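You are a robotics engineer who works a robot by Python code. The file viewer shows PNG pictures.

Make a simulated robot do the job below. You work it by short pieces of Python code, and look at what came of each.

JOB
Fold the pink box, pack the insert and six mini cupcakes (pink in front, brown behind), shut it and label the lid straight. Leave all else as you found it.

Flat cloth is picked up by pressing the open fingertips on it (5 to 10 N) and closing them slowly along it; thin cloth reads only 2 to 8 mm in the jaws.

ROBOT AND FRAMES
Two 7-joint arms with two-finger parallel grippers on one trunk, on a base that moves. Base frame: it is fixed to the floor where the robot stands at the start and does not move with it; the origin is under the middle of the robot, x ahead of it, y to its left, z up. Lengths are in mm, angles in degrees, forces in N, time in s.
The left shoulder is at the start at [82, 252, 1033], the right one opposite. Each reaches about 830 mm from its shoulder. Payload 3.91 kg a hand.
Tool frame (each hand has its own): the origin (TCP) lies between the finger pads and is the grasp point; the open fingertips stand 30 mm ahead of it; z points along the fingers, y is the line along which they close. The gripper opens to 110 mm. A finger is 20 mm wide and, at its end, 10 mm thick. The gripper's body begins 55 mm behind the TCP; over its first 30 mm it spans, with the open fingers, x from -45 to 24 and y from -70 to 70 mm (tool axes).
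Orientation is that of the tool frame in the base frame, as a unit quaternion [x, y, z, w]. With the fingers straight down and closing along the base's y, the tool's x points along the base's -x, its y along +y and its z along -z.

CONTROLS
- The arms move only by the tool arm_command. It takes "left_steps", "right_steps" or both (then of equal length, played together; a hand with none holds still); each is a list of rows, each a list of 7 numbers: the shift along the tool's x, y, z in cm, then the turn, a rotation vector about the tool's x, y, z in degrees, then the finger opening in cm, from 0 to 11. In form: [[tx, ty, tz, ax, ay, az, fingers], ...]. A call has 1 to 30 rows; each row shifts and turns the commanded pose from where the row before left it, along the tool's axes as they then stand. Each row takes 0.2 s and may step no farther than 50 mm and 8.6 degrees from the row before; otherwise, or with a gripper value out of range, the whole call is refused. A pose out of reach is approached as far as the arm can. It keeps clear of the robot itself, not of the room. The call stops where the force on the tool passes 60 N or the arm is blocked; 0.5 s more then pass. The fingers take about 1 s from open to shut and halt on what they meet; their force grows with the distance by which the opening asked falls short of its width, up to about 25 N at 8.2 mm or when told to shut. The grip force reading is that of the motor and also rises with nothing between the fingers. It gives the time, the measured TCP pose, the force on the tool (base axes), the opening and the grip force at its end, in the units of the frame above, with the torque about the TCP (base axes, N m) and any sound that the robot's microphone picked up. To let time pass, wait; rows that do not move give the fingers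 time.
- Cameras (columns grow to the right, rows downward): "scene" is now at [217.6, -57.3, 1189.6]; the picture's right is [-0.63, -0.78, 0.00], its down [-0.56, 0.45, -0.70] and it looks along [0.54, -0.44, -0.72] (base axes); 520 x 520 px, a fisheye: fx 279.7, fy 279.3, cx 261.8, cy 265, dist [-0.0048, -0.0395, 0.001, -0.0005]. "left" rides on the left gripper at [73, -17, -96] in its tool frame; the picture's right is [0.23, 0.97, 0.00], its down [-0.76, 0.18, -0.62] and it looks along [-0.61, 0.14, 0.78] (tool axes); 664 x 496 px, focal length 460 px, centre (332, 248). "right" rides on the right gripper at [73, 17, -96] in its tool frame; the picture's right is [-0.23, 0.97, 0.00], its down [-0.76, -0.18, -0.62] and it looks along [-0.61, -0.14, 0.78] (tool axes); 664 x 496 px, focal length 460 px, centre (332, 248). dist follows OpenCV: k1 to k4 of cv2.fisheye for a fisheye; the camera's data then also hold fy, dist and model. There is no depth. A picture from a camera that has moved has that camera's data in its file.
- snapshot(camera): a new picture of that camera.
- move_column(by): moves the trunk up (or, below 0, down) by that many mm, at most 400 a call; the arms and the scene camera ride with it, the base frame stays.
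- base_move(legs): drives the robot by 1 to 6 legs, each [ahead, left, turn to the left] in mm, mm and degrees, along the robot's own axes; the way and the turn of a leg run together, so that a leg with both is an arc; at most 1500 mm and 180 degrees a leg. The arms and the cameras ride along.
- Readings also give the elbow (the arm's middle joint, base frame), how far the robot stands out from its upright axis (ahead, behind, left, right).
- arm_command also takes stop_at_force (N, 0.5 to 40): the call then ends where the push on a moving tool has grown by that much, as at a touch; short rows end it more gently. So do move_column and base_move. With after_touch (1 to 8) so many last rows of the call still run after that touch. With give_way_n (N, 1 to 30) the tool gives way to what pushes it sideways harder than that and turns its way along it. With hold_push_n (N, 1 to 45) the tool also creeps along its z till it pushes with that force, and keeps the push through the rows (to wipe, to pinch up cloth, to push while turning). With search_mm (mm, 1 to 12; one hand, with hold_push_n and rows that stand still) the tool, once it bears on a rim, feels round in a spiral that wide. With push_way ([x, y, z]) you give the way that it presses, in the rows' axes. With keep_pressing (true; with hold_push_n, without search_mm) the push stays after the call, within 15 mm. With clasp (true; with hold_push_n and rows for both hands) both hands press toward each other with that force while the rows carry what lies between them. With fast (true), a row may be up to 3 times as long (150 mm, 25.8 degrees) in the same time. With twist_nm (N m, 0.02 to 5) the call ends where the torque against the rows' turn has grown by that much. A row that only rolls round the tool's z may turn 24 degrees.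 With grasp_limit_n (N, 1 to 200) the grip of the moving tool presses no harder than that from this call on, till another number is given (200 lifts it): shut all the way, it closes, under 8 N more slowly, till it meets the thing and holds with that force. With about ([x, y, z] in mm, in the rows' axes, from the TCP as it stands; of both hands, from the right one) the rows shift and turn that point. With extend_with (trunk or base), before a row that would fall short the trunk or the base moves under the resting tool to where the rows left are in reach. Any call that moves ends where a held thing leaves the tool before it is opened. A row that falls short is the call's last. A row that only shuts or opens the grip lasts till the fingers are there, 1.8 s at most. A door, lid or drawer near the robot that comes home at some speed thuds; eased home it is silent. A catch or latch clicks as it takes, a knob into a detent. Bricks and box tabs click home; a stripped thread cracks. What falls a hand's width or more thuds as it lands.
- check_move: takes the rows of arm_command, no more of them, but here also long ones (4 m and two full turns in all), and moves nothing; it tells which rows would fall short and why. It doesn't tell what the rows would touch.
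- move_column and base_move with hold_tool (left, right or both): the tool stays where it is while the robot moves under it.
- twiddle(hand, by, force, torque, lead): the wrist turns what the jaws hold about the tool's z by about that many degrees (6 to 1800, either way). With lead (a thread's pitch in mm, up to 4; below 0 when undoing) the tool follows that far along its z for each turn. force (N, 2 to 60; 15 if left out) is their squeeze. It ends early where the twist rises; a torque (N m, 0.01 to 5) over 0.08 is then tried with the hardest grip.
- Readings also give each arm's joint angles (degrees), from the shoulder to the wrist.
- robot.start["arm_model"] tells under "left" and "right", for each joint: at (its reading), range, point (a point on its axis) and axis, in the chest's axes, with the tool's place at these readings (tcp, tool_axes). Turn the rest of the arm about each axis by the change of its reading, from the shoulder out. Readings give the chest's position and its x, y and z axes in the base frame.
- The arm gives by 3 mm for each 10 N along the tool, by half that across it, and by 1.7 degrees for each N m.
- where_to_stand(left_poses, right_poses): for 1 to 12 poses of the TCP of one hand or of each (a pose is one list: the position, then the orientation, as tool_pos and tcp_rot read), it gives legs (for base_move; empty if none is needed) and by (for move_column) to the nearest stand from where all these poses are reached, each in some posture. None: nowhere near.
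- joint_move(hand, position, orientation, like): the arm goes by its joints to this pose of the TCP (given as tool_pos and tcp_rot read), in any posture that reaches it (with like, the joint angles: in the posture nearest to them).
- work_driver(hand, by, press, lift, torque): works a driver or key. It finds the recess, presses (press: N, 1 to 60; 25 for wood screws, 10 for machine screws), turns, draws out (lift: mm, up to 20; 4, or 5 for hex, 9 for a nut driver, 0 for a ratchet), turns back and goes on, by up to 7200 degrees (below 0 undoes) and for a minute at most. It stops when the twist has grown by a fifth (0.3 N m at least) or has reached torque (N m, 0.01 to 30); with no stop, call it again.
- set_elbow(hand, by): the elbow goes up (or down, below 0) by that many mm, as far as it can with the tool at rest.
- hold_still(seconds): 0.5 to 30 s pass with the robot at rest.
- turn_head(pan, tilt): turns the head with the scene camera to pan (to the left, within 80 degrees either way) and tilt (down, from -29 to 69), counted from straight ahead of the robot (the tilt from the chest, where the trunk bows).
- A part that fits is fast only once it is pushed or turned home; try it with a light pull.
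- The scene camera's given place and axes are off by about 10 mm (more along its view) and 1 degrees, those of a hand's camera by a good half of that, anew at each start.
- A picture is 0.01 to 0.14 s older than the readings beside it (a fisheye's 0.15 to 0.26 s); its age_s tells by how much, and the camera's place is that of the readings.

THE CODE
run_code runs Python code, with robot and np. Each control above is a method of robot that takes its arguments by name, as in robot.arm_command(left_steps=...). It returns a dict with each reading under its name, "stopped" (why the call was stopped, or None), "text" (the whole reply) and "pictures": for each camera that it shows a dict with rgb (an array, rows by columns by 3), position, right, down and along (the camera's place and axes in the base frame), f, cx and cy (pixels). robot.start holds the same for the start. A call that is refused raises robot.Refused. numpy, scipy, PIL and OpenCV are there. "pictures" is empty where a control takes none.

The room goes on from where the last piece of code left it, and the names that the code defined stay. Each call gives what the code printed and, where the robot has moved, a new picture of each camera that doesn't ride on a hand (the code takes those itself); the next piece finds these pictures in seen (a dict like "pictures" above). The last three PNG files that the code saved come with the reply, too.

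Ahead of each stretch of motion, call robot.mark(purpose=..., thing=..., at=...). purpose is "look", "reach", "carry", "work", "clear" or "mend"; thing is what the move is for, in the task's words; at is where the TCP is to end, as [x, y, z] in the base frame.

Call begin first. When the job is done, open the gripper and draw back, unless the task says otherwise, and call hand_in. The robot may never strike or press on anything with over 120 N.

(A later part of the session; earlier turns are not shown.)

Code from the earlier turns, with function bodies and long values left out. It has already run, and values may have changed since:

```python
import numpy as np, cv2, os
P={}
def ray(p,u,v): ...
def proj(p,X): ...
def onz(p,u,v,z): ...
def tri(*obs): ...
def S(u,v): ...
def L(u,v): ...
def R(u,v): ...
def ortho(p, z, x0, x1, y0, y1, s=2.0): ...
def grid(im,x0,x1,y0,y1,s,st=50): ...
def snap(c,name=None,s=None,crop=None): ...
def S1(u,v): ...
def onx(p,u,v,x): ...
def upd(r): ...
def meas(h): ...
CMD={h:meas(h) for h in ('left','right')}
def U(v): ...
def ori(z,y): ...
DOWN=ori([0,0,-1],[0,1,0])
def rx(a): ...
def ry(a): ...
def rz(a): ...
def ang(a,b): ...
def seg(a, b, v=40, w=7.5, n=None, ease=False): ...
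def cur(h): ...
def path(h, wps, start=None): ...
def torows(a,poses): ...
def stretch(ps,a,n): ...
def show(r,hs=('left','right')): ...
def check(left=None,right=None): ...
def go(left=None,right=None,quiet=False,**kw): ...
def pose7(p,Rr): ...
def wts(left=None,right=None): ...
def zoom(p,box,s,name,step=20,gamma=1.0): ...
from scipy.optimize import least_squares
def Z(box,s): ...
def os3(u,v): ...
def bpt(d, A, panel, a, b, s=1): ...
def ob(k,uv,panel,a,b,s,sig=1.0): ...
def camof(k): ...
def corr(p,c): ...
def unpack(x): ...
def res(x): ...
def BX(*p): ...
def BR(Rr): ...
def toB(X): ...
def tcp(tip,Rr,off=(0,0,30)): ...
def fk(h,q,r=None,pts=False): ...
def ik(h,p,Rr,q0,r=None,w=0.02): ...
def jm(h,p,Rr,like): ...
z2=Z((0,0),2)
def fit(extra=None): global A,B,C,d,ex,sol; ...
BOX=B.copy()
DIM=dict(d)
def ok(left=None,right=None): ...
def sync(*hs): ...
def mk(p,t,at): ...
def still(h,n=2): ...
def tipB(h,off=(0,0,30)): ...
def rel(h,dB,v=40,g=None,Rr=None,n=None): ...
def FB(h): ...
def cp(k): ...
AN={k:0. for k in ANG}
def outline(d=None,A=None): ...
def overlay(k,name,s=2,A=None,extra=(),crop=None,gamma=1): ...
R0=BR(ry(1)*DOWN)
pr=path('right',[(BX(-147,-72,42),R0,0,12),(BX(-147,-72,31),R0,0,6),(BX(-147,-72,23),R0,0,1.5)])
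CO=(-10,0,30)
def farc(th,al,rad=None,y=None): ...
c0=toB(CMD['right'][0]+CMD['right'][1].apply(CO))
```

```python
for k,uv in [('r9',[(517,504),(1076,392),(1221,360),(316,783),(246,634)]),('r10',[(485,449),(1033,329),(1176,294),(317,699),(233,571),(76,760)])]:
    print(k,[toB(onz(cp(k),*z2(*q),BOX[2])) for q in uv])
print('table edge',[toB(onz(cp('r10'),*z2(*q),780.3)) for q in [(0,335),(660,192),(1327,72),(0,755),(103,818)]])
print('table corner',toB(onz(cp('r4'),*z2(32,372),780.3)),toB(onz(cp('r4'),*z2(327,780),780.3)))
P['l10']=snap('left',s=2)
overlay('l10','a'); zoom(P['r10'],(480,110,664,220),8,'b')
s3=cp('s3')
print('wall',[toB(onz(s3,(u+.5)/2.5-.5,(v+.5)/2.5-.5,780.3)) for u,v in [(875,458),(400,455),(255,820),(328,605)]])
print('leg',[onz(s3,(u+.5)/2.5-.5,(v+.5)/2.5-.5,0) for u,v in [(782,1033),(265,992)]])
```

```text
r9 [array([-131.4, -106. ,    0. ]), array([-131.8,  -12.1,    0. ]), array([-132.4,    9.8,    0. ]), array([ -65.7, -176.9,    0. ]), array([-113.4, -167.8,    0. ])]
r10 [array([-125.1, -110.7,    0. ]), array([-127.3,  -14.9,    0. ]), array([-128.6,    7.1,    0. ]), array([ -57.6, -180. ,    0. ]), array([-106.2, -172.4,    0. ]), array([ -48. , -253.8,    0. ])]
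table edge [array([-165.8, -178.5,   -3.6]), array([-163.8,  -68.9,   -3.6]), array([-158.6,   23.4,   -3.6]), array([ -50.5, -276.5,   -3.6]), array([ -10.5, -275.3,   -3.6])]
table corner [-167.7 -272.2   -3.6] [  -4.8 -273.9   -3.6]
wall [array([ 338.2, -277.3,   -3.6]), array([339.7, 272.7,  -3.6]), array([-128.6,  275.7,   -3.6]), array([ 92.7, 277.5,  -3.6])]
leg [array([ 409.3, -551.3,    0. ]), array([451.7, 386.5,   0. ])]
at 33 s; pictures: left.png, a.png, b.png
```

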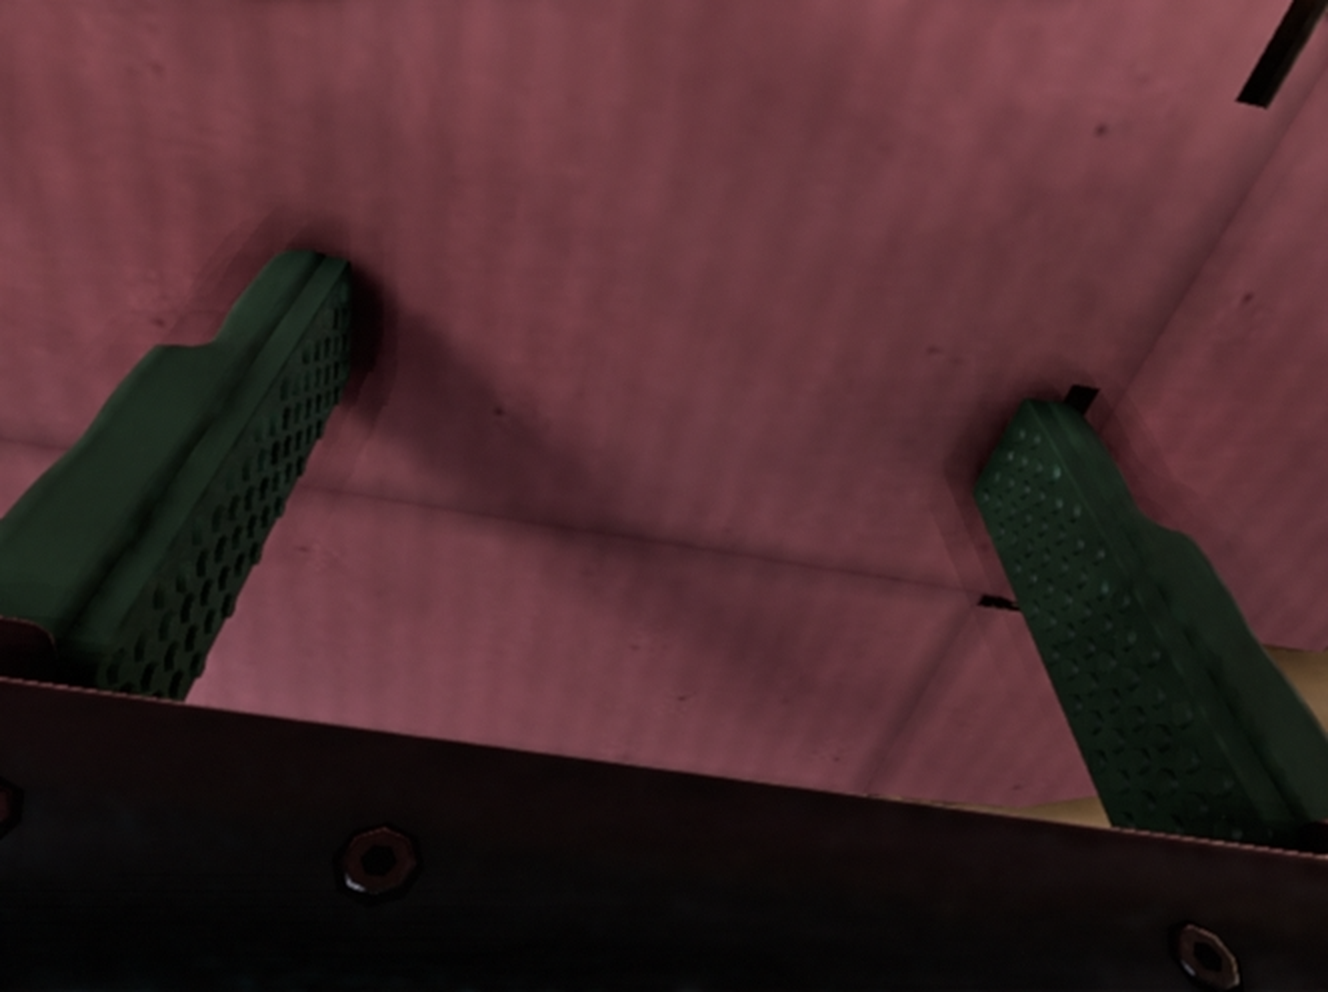

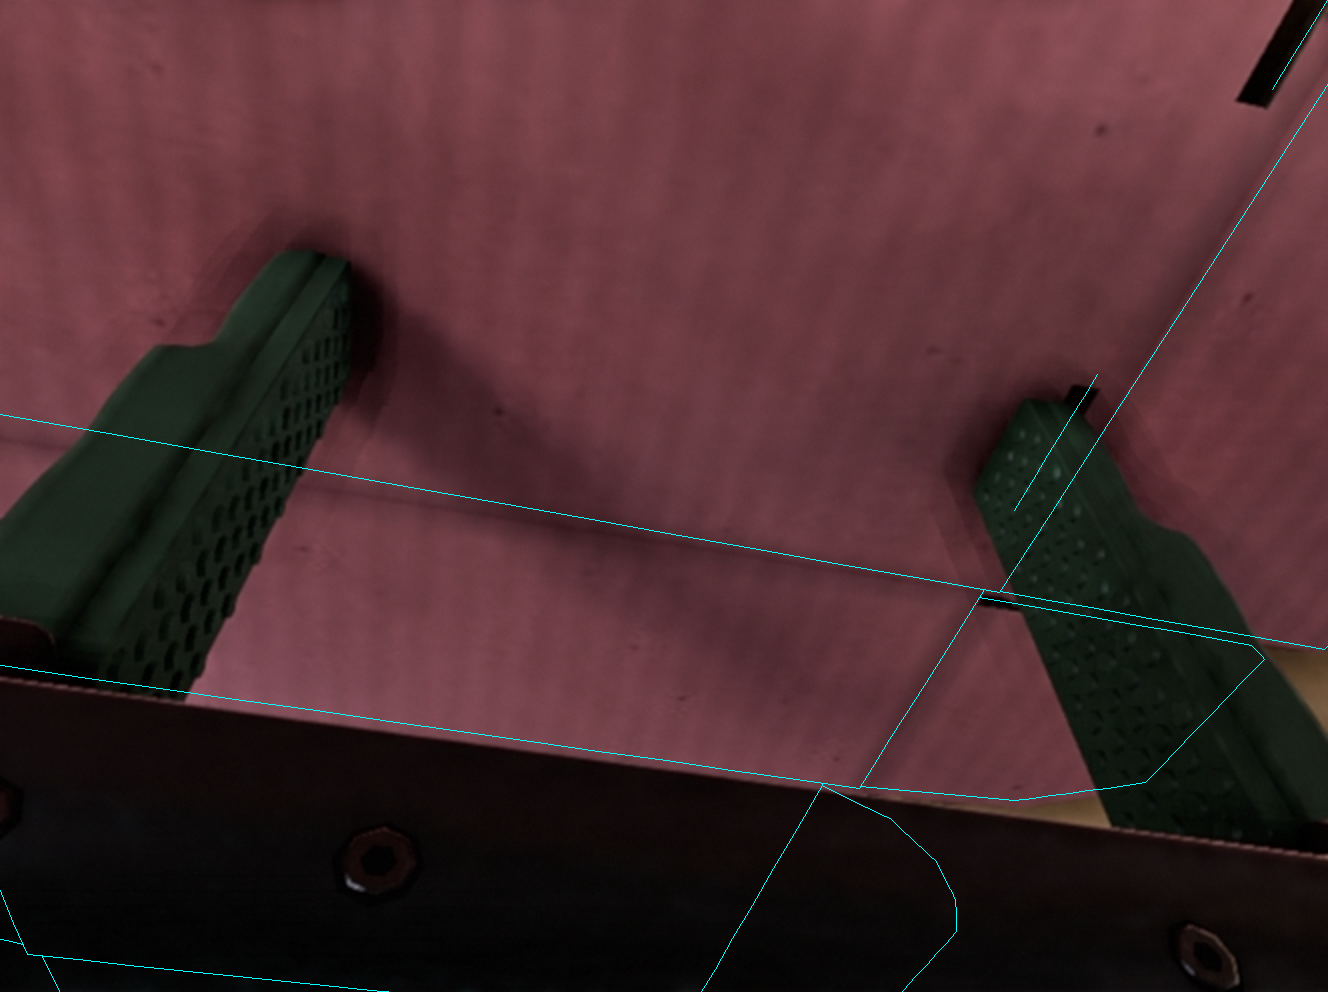

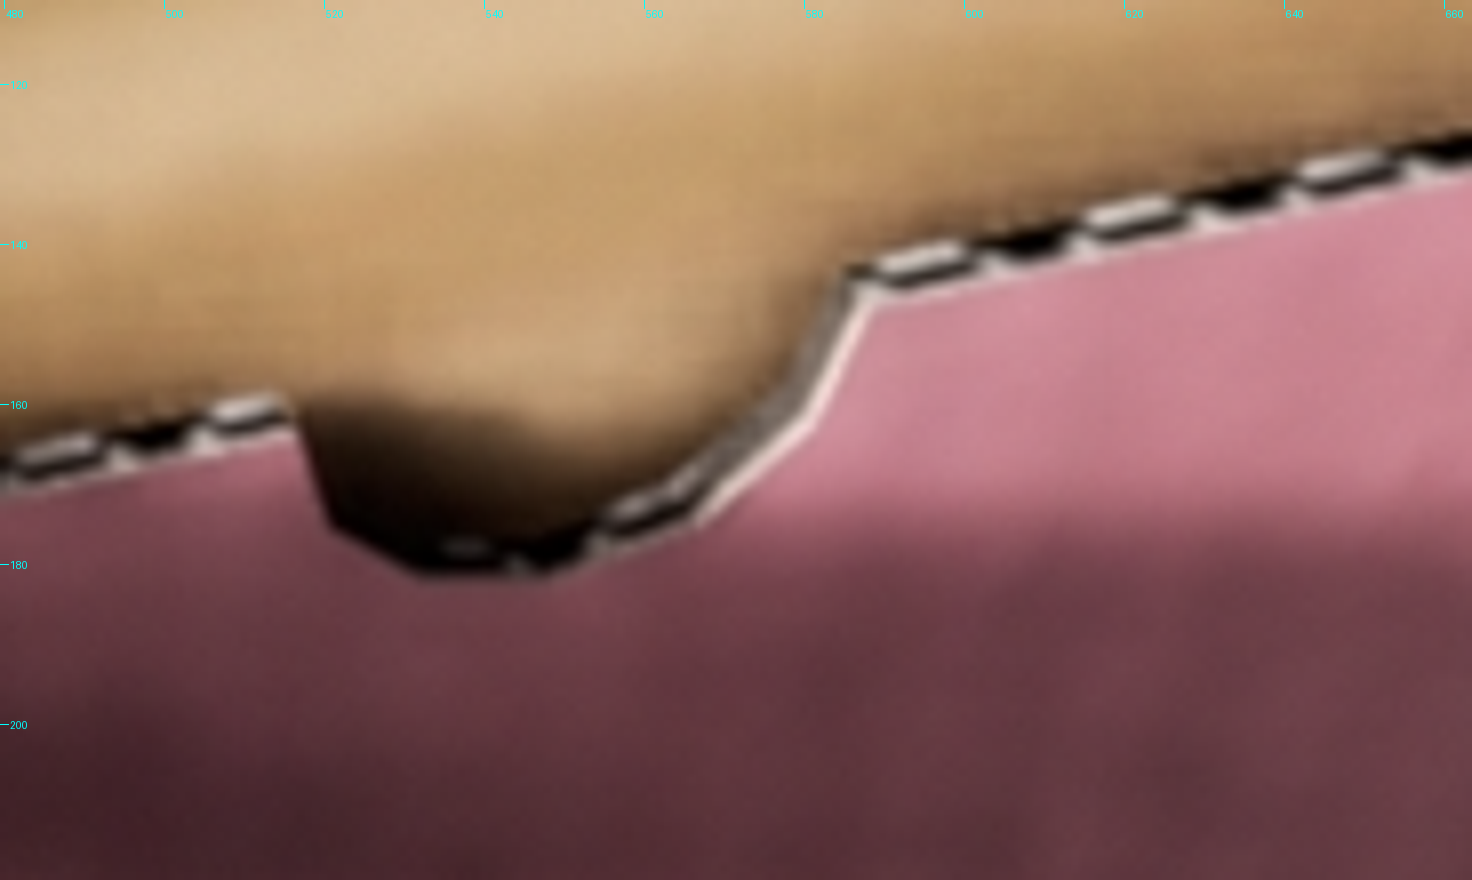

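```python
sync('right')
def rpose(c,al,g=0):
    Rr=BR(ry(-al)*DOWN); return (tcp(BX(c),Rr,CO),Rr,g)
pr=path('right',[rpose((-160,-80,10),14)+(20,),rpose((-178,-85,0),22)+(20,),rpose((-177,-85,-30),30)+(20,)])
if ok(right=pr):
    mk("mend","pink box: get under the front wall",pr[-1][0])
    r=go(right=pr); print(tipB('right',CO),FB('right'),FB('left'))
    sync('left'); a=cur('left')
    pl=seg(a,(a[0]+rz(BOX[3]).apply([-60,0,0]),rz(-2)*a[1],100),v=12)
    mk("carry","pink box blank: slide the front wall over the table's edge",pl[-1][0])
    r=go(left=pl+[pl[-1]],hold_push_n=14,keep_pressing=True); print(tipB('left'),FB('left'),r['left_ft_torque'])
P['r11']=snap('right',s=2); P['l11']=snap('left',s=2)
```

```text
t 34.5 stopped: None
  left [ 586.7 -267.4  812.3] z [0.01, -0.0, -1.0] y [0.03, 1.0, 0.0] F [0.3, 2.2, 21.8] w 100.0 gf 0.1
  right [ 345.1 -388.5  773.9] z [0.5, -0.01, -0.87] y [0.03, 1.0, 0.0] F [0.1, 0.2, -0.1] w 0.0 gf 18.4
  > right joints allow a turn about the tool's z of: [250.0, -150.0]
[-177.4  -86.2  -31.1] [ 0.1  0.2 -0.1] [ 0.2  2.2 21.8]
t 36.0 stopped: None
  left [ 527.3 -267.5  813.4] z [0.01, -0.0, -1.0] y [0.07, 1.0, 0.0] F [5.0, 0.2, 13.9] w 100.4 gf 0.1
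  right [ 345.6 -387.5  774.3] z [0.5, -0.01, -0.87] y [0.03, 1.0, 0.0] F [0.4, -0.5, 0.1] w 0.0 gf 18.7
  > left joints allow a turn about the tool's z of: [60.0, -290.0]
[-22.6  40.5  -0.5] [ 5.   0.4 13.9] [0.19, -0.06, 0.14]
at 36 s; pictures: scene, right.png, left.png
```

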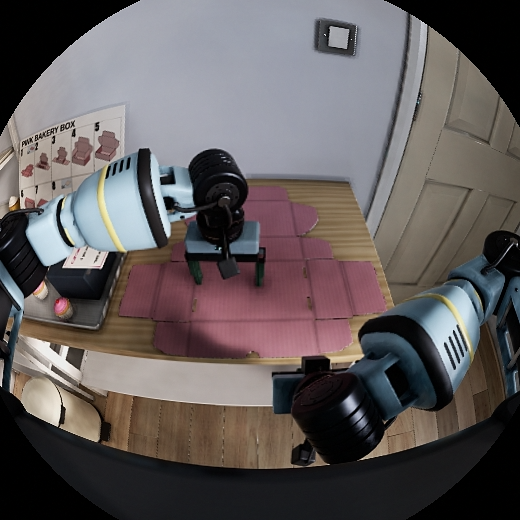

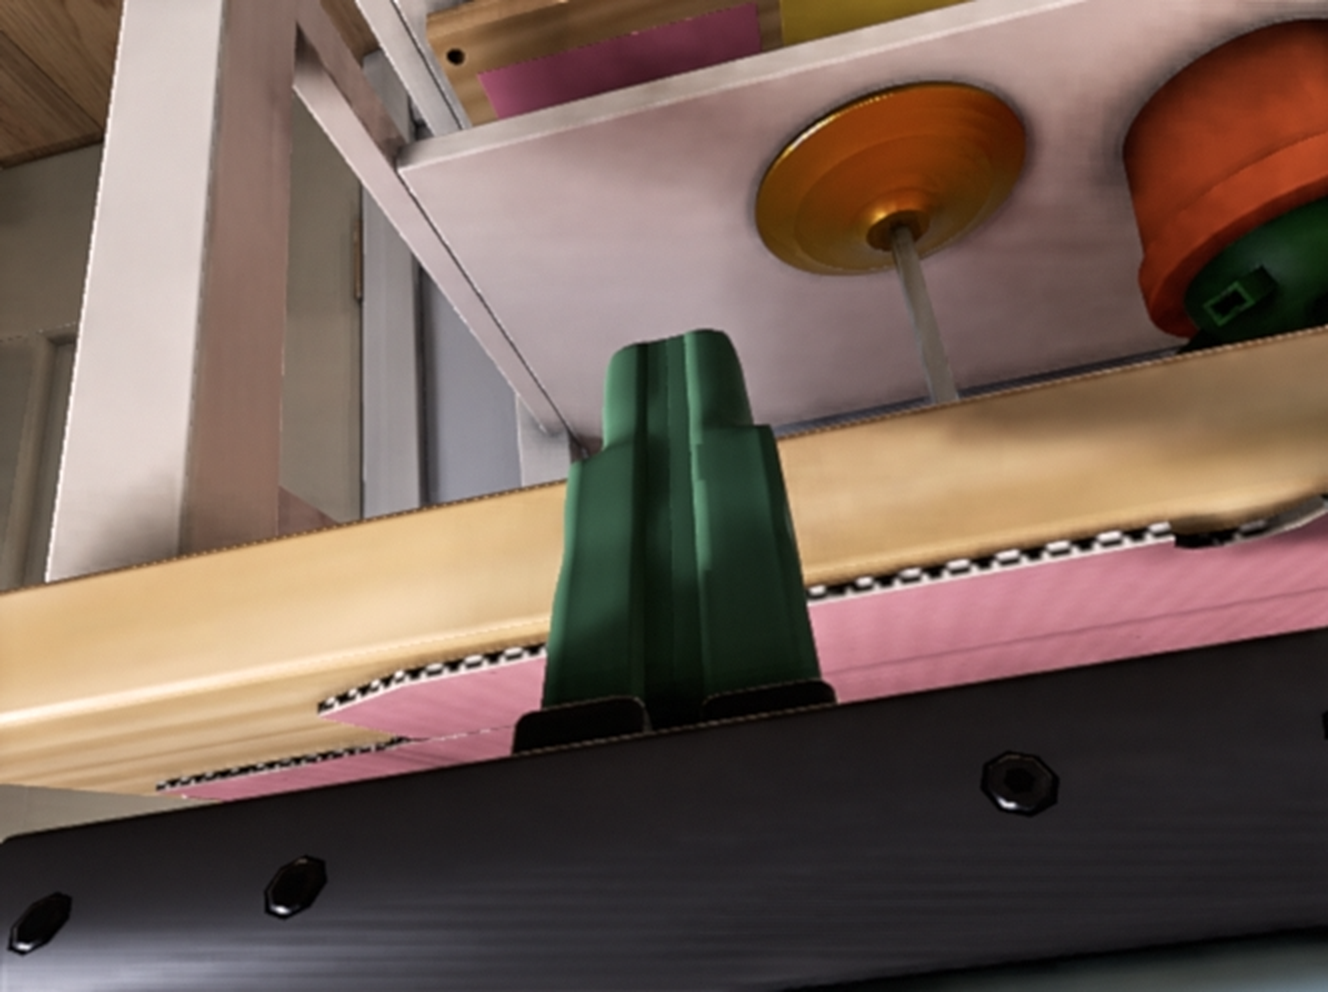

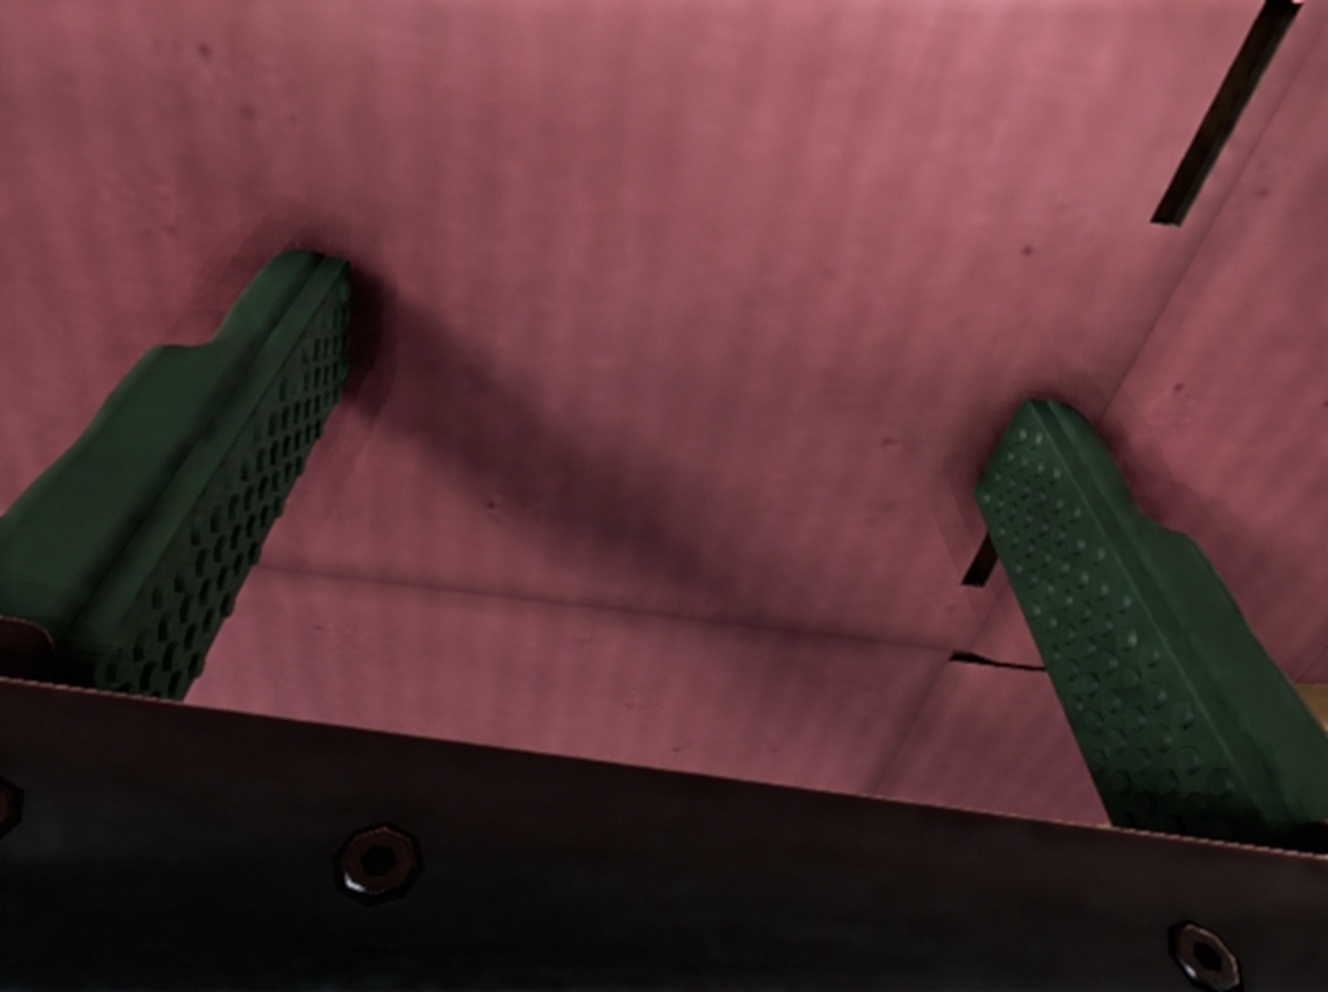

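```python
def locate(obs,z=None):
    # obs: (key,(u,v),boxpoint)
    def f(x):
        return np.concatenate([proj(cp(k),rz(x[2]).apply(p)+[x[0],x[1],BOX[2] if z is None else z])-np.array(uv) for k,uv,p in obs])
    s=least_squares(f,[BOX[0],BOX[1],BOX[3]]); print(s.x,np.round(s.fun,1)); return s.x
x=locate([('l11',z2(1165,224),(-21.2,101.9,0)),('l11',z2(1284,4),(-48.8,101.9,0)),('l11',z2(973,585),(48.8,101.9,0)),('l11',z2(953,651),(67.5,105.3,0)),('r11',z2(320,714),(-115.5,-167.1,0.5)),('r11',z2(1172,537),(-132.9,-11,1)),('r11',z2(157,790),(-60.6,-248.4,0))],z=783.4)
print(onz(cp('r11'),*z2(0,722),780),onz(cp('r11'),*z2(540,620),780))
print(meas('right')[0]+meas('right')[1].apply(CO))
```

```text
[ 513.  -308.6   -0.4] [-1.3 -1.  -1.5 -3.2 -1.5  0.5 -1.   2.3  2.3 -1.9  2.4  1.2  2.9 -3.1]
[ 376.  -530.8  780. ] [ 374.8 -421.1  780. ]
[ 369.1 -388.1  753.2]
at 36 s; pictures: none, as the robot has not moved
```

```python
BOX[:]=[513,-308.6,783.4,-0.4]
sync('left'); a=cur('left')
pl=seg(a,(a[0]+np.array([-36,0,0]),rz(-1)*a[1],100),v=9)
mk("carry","pink box blank: slide the front wall over the table's edge",pl[-1][0])
r=go(left=pl+[pl[-1]],hold_push_n=10,keep_pressing=True); print(tipB('left'),FB('left'),r['left_ft_torque'])
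P['r12']=snap('right',s=2); P['l12']=snap('left',s=2)
```

```text
t 37.2 stopped: None
  left [ 492.5 -266.3  813.4] z [0.01, -0.0, -1.0] y [0.09, 1.0, 0.0] F [6.9, 0.5, 10.7] w 100.5 gf 0.1
  right [ 345.4 -387.6  774.2] z [0.5, -0.01, -0.87] y [0.03, 1.0, 0.0] F [-0.6, -0.1, 0.1] w 0.0 gf 18.8
  > left joints allow a turn about the tool's z of: [60.0, -280.0]
[-20.4  42.1   0. ] [ 6.9  0.5 10.7] [0.16, -0.07, -0.06]
at 37 s; pictures: scene, right.png, left.png
```

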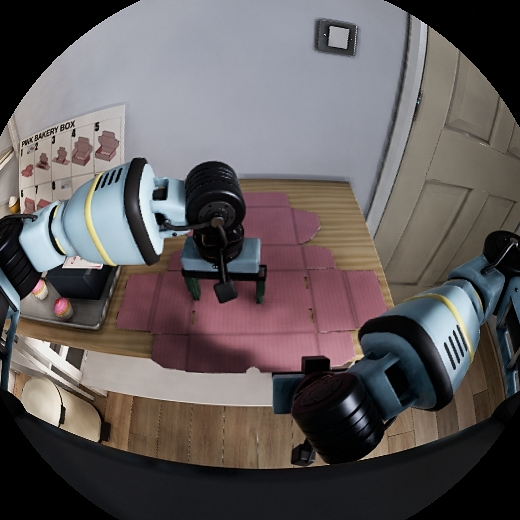

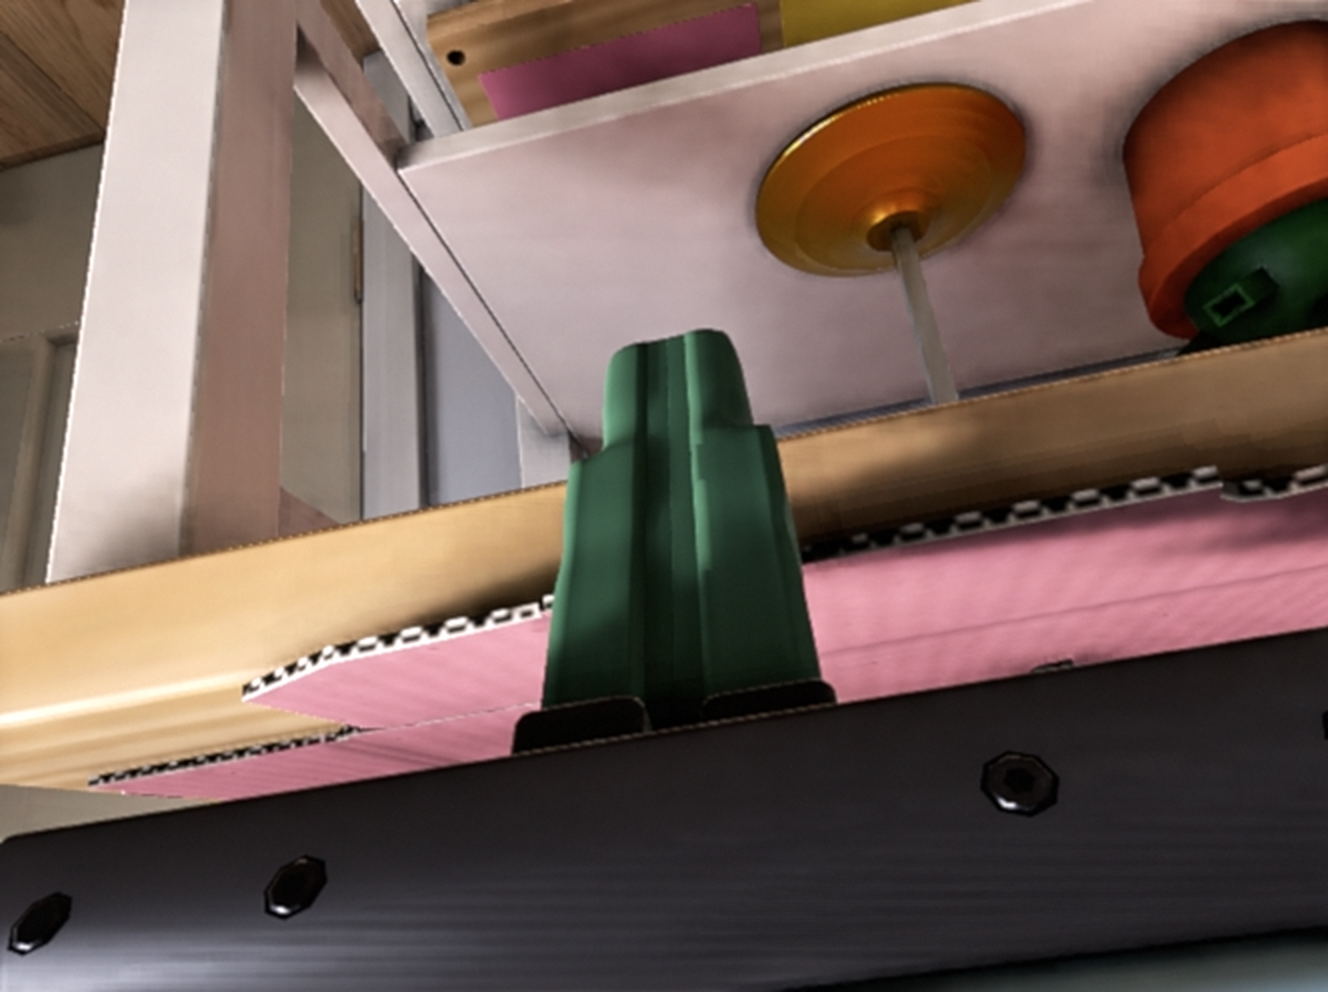

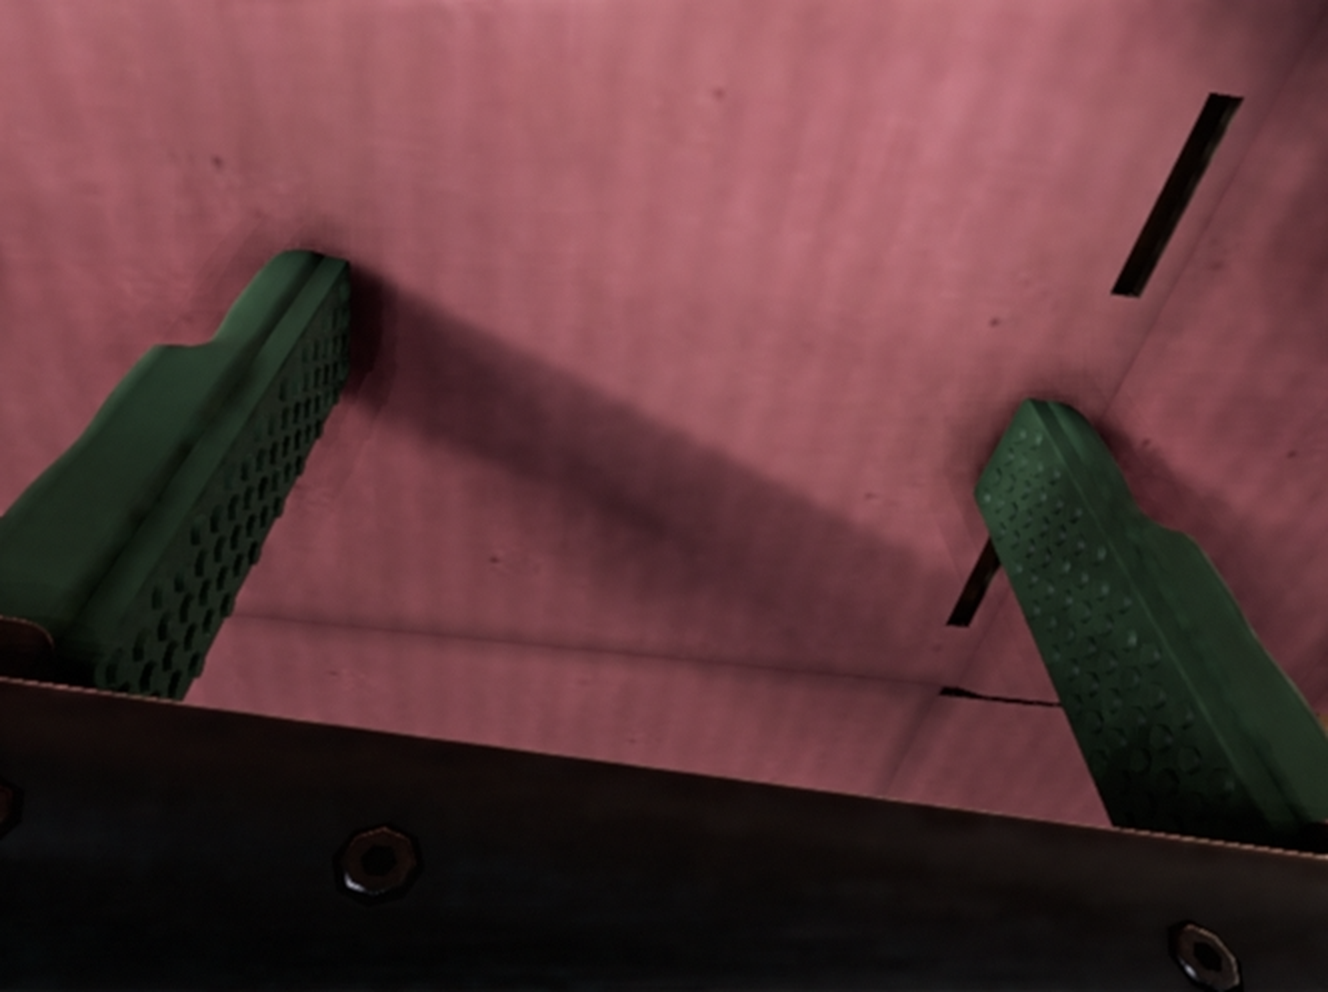

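```python
x=locate([('l12',z2(1126,295),(-21.2,101.9,0)),('l12',z2(1227,96),(-48.8,101.9,0)),('l12',z2(957,626),(48.8,101.9,0)),('l12',z2(942,686),(67.5,105.3,0)),('r12',z2(244,700),(-115.5,-167.1,0.5)),('r12',z2(1220,483),(-132.9,-11,1)),('r12',z2(89,784),(-60.6,-248.4,0))])
BOX[[0,1,3]]=x
print(tipB('right',CO),tipB('left'))
def fpose(th,al,rad,y):
    t=np.radians(th); return rpose((-67.5-rad*np.cos(t),y,rad*np.sin(t)),al)
sync('right'); c=tipB('right',CO)
pr=path('right',[rpose((c[0]-1,-83,-12),30)+(20,),fpose(8,30,53,-85)+(20,),fpose(28,30,53,-85)+(20,),fpose(48,32,53,-85)+(20,)])
pr2=[fpose(th,al,53,-85) for th,al in [(62,36),(76,40),(90,44),(102,45),(112,45)]]
print(ok(right=pr+pr2))
```

```text
[ 488.6 -309.2   -0.2] [-0.5 -0.3  0.1 -1.4 -0.4  0.1 -0.6  2.   0.1 -3.2  0.2  1.3  1.1 -2.6]
[-119.4  -79.4  -30.3] [ 4.2 42.9  0. ]
right hand would fall short: row 2 (row 2: joint 4 at its end (1 is at the shoulder); short by 11.0 mm and 0.0 degrees; another posture of the arm reaches the last pose; with extend_with the robot looks for a place from which the rows are in reach)
False
at 37 s; pictures: scene
```

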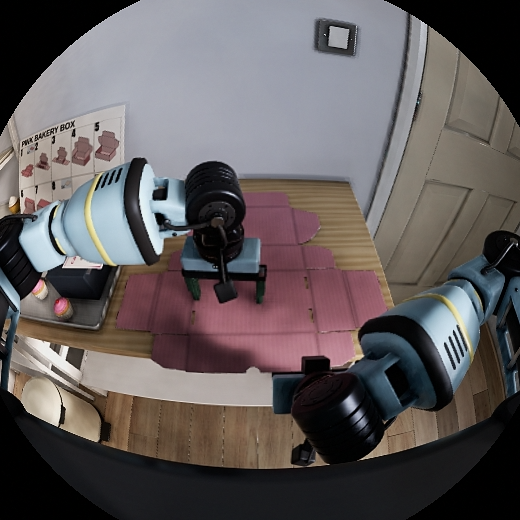

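```python
pr=path('right',[rpose((c[0]-1,-82,-18),23)+(20,),rpose((c[0]-1,-83,-3),18)+(20,),fpose(18,17,53,-85)+(20,),fpose(34,18,53,-85)+(20,),fpose(50,20,53,-85)+(20,)])
pr2=[fpose(th,al,53,-85) for th,al in [(64,22),(78,25),(90,28),(101,30),(110,30)]]
if ok(right=pr+pr2):
    mk("work","pink box: fold the front wall up",pr2[-1][0])
    r=go(right=pr+pr2[:3]+[pr2[2]]*2); print(tipB('right',CO),FB('right'),FB('left'))
    P['r13']=snap('right',s=1.5); P['l13']=snap('left',s=1.5); P['s13']=snap('scene')
```

```text
t 40.0 stopped: None
  left [ 490.5 -266.8  811.9] z [0.01, -0.0, -1.0] y [0.08, 1.0, 0.0] F [3.5, -2.0, 9.6] w 100.4 gf 0.0
  right [ 396.4 -394.7  858.5] z [0.47, -0.0, -0.88] y [0.0, 1.0, -0.0] F [-1.0, -0.4, -0.9] w 0.0 gf 18.7
  > right joints allow a turn about the tool's z of: [260.0, -110.0]
[-69.  -85.9  53.4] [-1.  -0.4 -0.9] [ 3.5 -2.   9.6]
at 40 s; pictures: scene, right.png, left.png, scene.png
```

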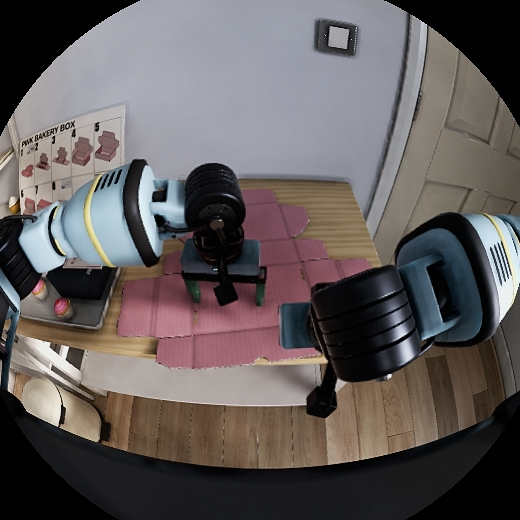

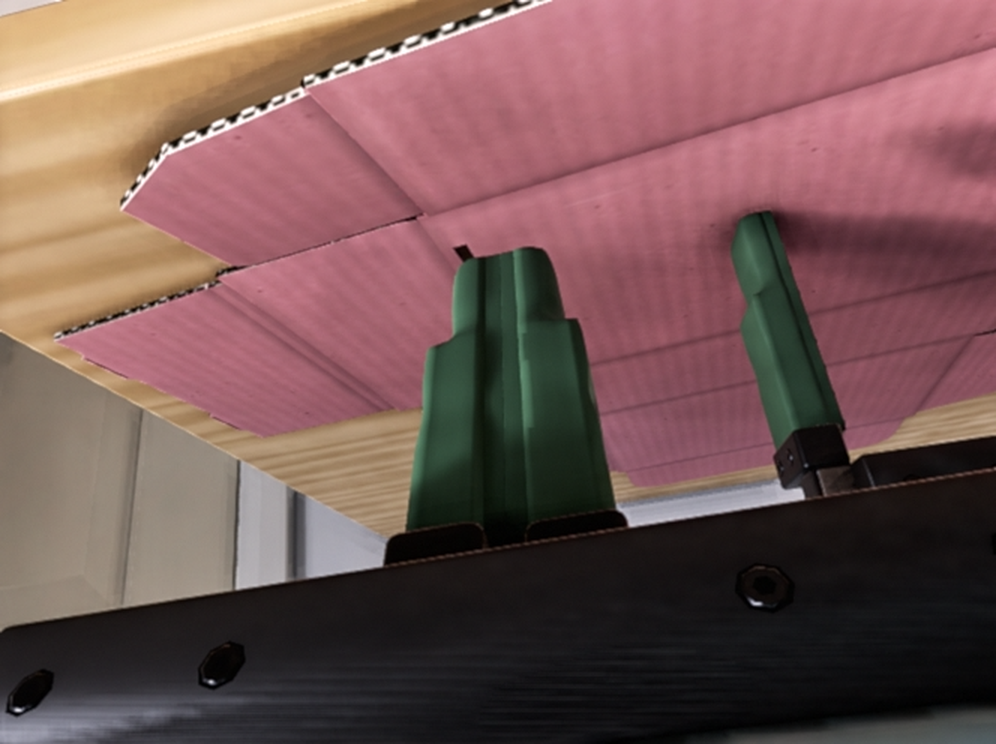

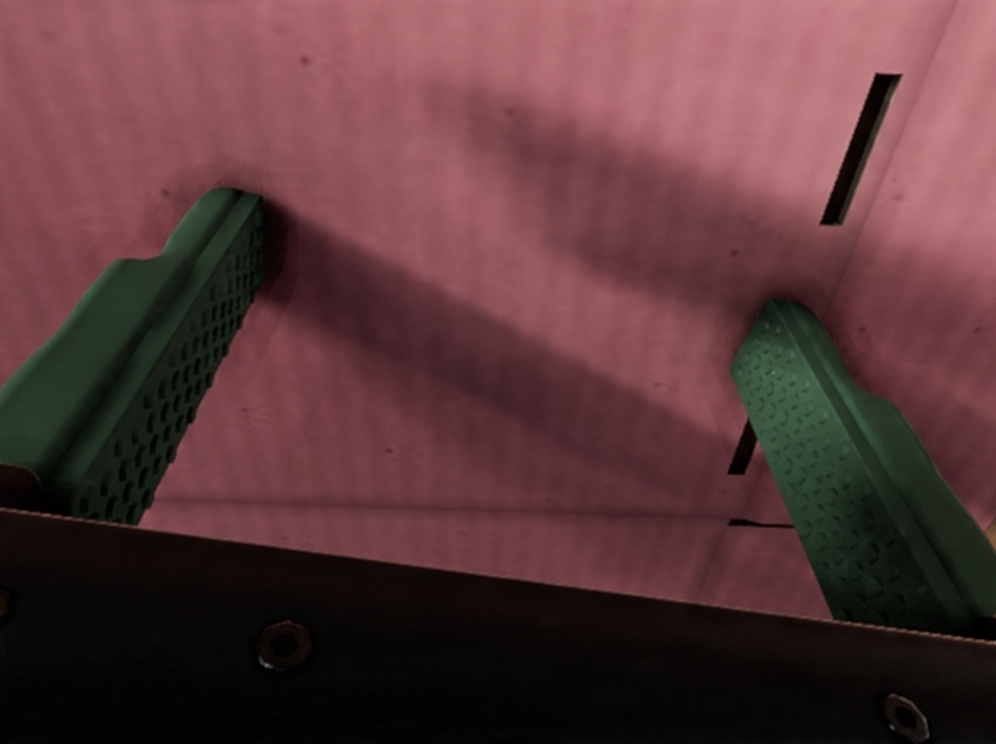

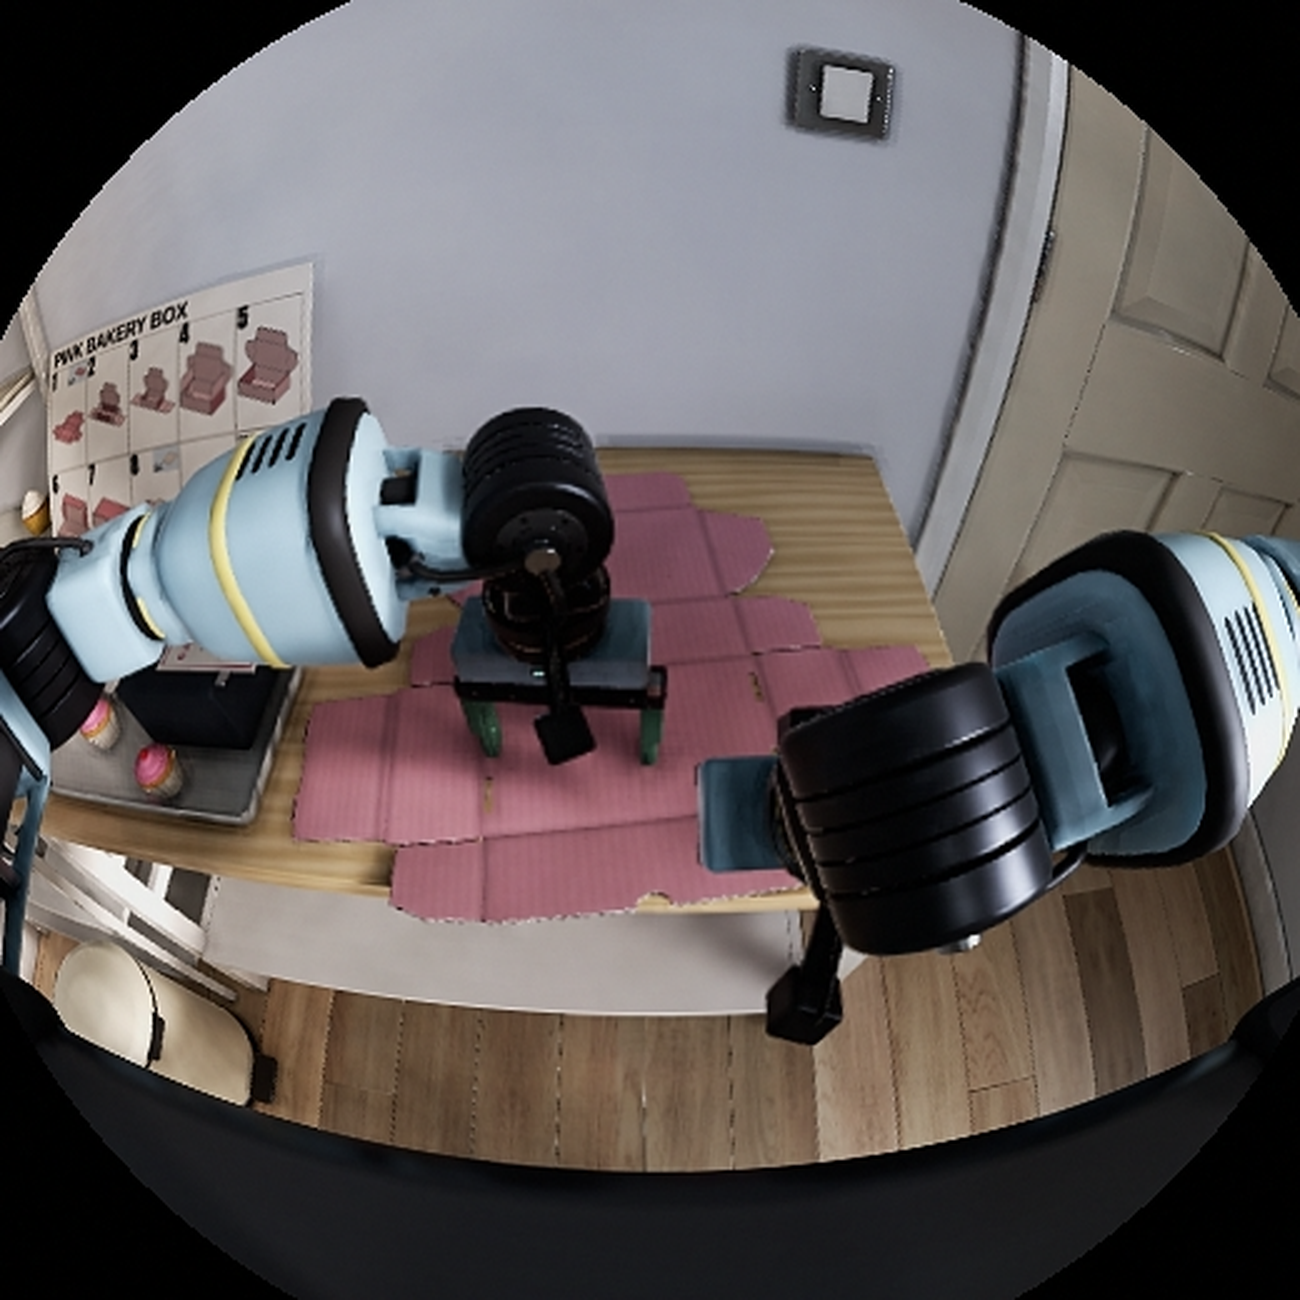

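```python
z15=Z((0,0),1.5); z25=Z((0,0),2.5)
def fitbox(obs,free,pose=True,A0=None):
    # obs: (key,uv,panel,a,b,s)
    A0=dict(A0 or AN)
    def un(x):
        A=dict(A0); A.update(zip(free,x[3:])); return A
    def f(x):
        A=un(x); b=x[:3] if pose else BOX[[0,1,3]]
        e=[proj(cp(k),rz(b[2]).apply(bpt(DIM,A,pn,eval(str(a),{},DIM),eval(str(bb),{},DIM),s))+[b[0],b[1],BOX[2]])-np.array(uv) for k,uv,pn,a,bb,s in obs]
        return np.r_[np.concatenate(e),(x[:3]-BOX[[0,1,3]])*0.01,(x[3:]-np.array([A0[k] for k in free]))*0.003]
    s=least_squares(f,np.r_[BOX[[0,1,3]],[A0[k] for k in free]],loss='soft_l1',f_scale=2)
    print('pose',s.x[:3],{k:round(float(v),1) for k,v in zip(free,s.x[3:])},'res',np.round(s.fun[:2*len(obs)],1))
    return s.x[:3],un(s.x)
b,A=fitbox([('l13',z15(830,225),'base','-sa+sl','sy',1),('l13',z15(888,74),'base','-sa-sl','sy',1),('l13',z15(736,474),'base','sa+sl','sy',1),('l13',z15(729,518),'base','D','We',1),
 ('r13',z15(460,247),'base','-sa-sl','sy',-1),('r13',z15(420,217),'base','-D','We',-1),('r13',z15(55,339),'inn','-Di1','Hi',-1),('r13',z15(264,436),'inn','Di1','Hi',-1),('r13',z15(217,279),'out','-Do','Ho',-1),
 ('r13',z15(303,88),'front','Hf','We',-1),('r13',z15(122,208),'fe','Ee','E',-1),('r13',z15(166,156),'fe','Eh','Ec',-1),('s13',z25(293,839),'inn','-Di1','Hi',1),('s13',z25(483,919),'front','Hf','We',1)],['front','feR'])
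BOX[[0,1,3]]=b; AN=A
print(tipB('left'),tipB('right',CO))
def edge_x(y): return 549-165+(y+309)*np.tan(np.radians(1.9))-4
for y in(-85,-30,30,85): p=BX(-133,y,0); print(y,p,edge_x(p[1])-p[0])
overlay('s13','a',s=4,crop=(90,160,400,400))
```

```text
pose [ 500. -309.    6.] {'front': 12.1, 'feR': 0.5} res [-1.8 -0.9 -3.2 -0.2 -0.7 -1.3  0.5  0.8 -1.1 -3.1  3.2 -3.4  1.4 -1.8
  1.2 -2.   0.7 -3.  -0.   0.8  0.3  0.9  1.2 -1.8  0.4  0.6  1.   0.6]
[-4.8 42.9 -1.5] [-89.2 -77.   53.4]
-85 [ 376.6 -407.4  783.4] 0.13584674506228112
-30 [ 370.8 -352.7  783.4] 7.700711508126403
30 [ 364.6 -293.1  783.4] 15.953291249650988
85 [ 358.8 -238.4  783.4] 23.518156012715167
at 40 s; pictures: a.png
```

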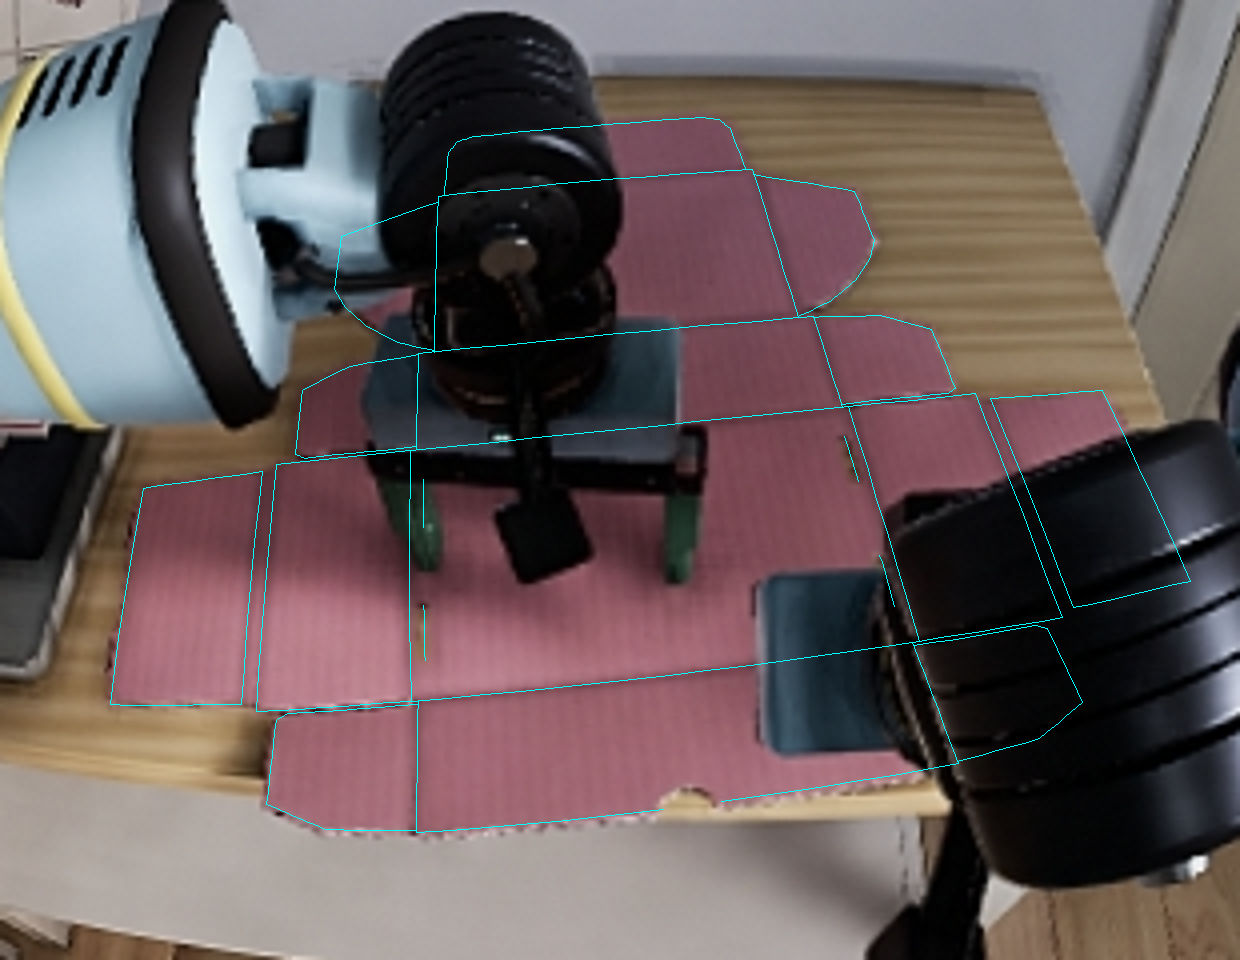

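```python
TH=3.0
def wallc(th,al,h):
    # leading finger corner (u outward from the crease, z) for a wall at th, ramp al, overlap h
    t=np.radians(th);a=np.radians(al);e=np.array([np.cos(t),np.sin(t)]);n=np.array([-np.sin(t),np.cos(t)])
    if th+al<90: return 65.4*e-TH*n+h*np.array([-np.sin(a),-np.cos(a)])
    return (65.4-h)*e-TH*n
def fw(th,al,h,y=-73):
    u,z=wallc(th,al,h); return rpose((-67.5-u,y,z),al)
sync('right')
pr=path('right',[rpose((-130,-75,42),24)+(25,),rpose((-142,-73,20),24)+(25,),rpose((-137,-73,1),24)+(20,)])
pr1=[fw(12,24,10),fw(19,24,10),fw(28,25,10),fw(38,26,10),fw(48,28,11)]
pr2=[fw(59,30,14),fw(70,30,17),fw(82,30,18),fw(94,30,18),fw(105,30,18),fw(114,30,18)]
if ok(right=pr+pr1+pr2):
    sync('left'); mk("work","pink box: hold the base down",CMD['left'][0])
    r=go(left=still('left',3),hold_push_n=30,keep_pressing=True)
    mk("mend","pink box: fold the front wall up",pr2[-1][0])
    r=go(right=pr+pr1+[pr1[-1]]*2); print(tipB('right',CO),FB('right'),FB('left'),r['left_ft_torque'])
    P['r14']=snap('right',s=1.5); P['l14']=snap('left',s=1.5)
```

```text
t 40.8 stopped: None
  left [ 490.4 -266.8  811.8] z [0.01, -0.0, -1.0] y [0.08, 1.0, 0.0] F [-0.2, 0.4, 28.8] w 100.4 gf 0.0
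  right [ 396.6 -394.4  858. ] z [0.47, -0.0, -0.88] y [0.0, 1.0, -0.0] F [0.0, -0.1, -0.9] w 0.0 gf 19.0
  > left joints allow a turn about the tool's z of: [60.0, -280.0]
t 43.3 stopped: None
  left [ 490.4 -266.8  811.8] z [0.01, -0.0, -1.0] y [0.08, 1.0, 0.0] F [0.6, 2.0, 29.8] w 100.4 gf 0.0
  right [ 374.2 -393.6  841.8] z [0.46, 0.05, -0.89] y [-0.11, 0.99, -0.0] F [-4.5, -0.9, -0.1] w 0.0 gf 18.6
  > right joints allow a turn about the tool's z of: [260.0, -120.0]
[-111.1  -70.9   36.5] [-4.6 -0.4 -0.1] [ 0.8  1.9 29.8] [0.23, 0.14, 0.13]
at 43 s; pictures: scene, right.png, left.png
```

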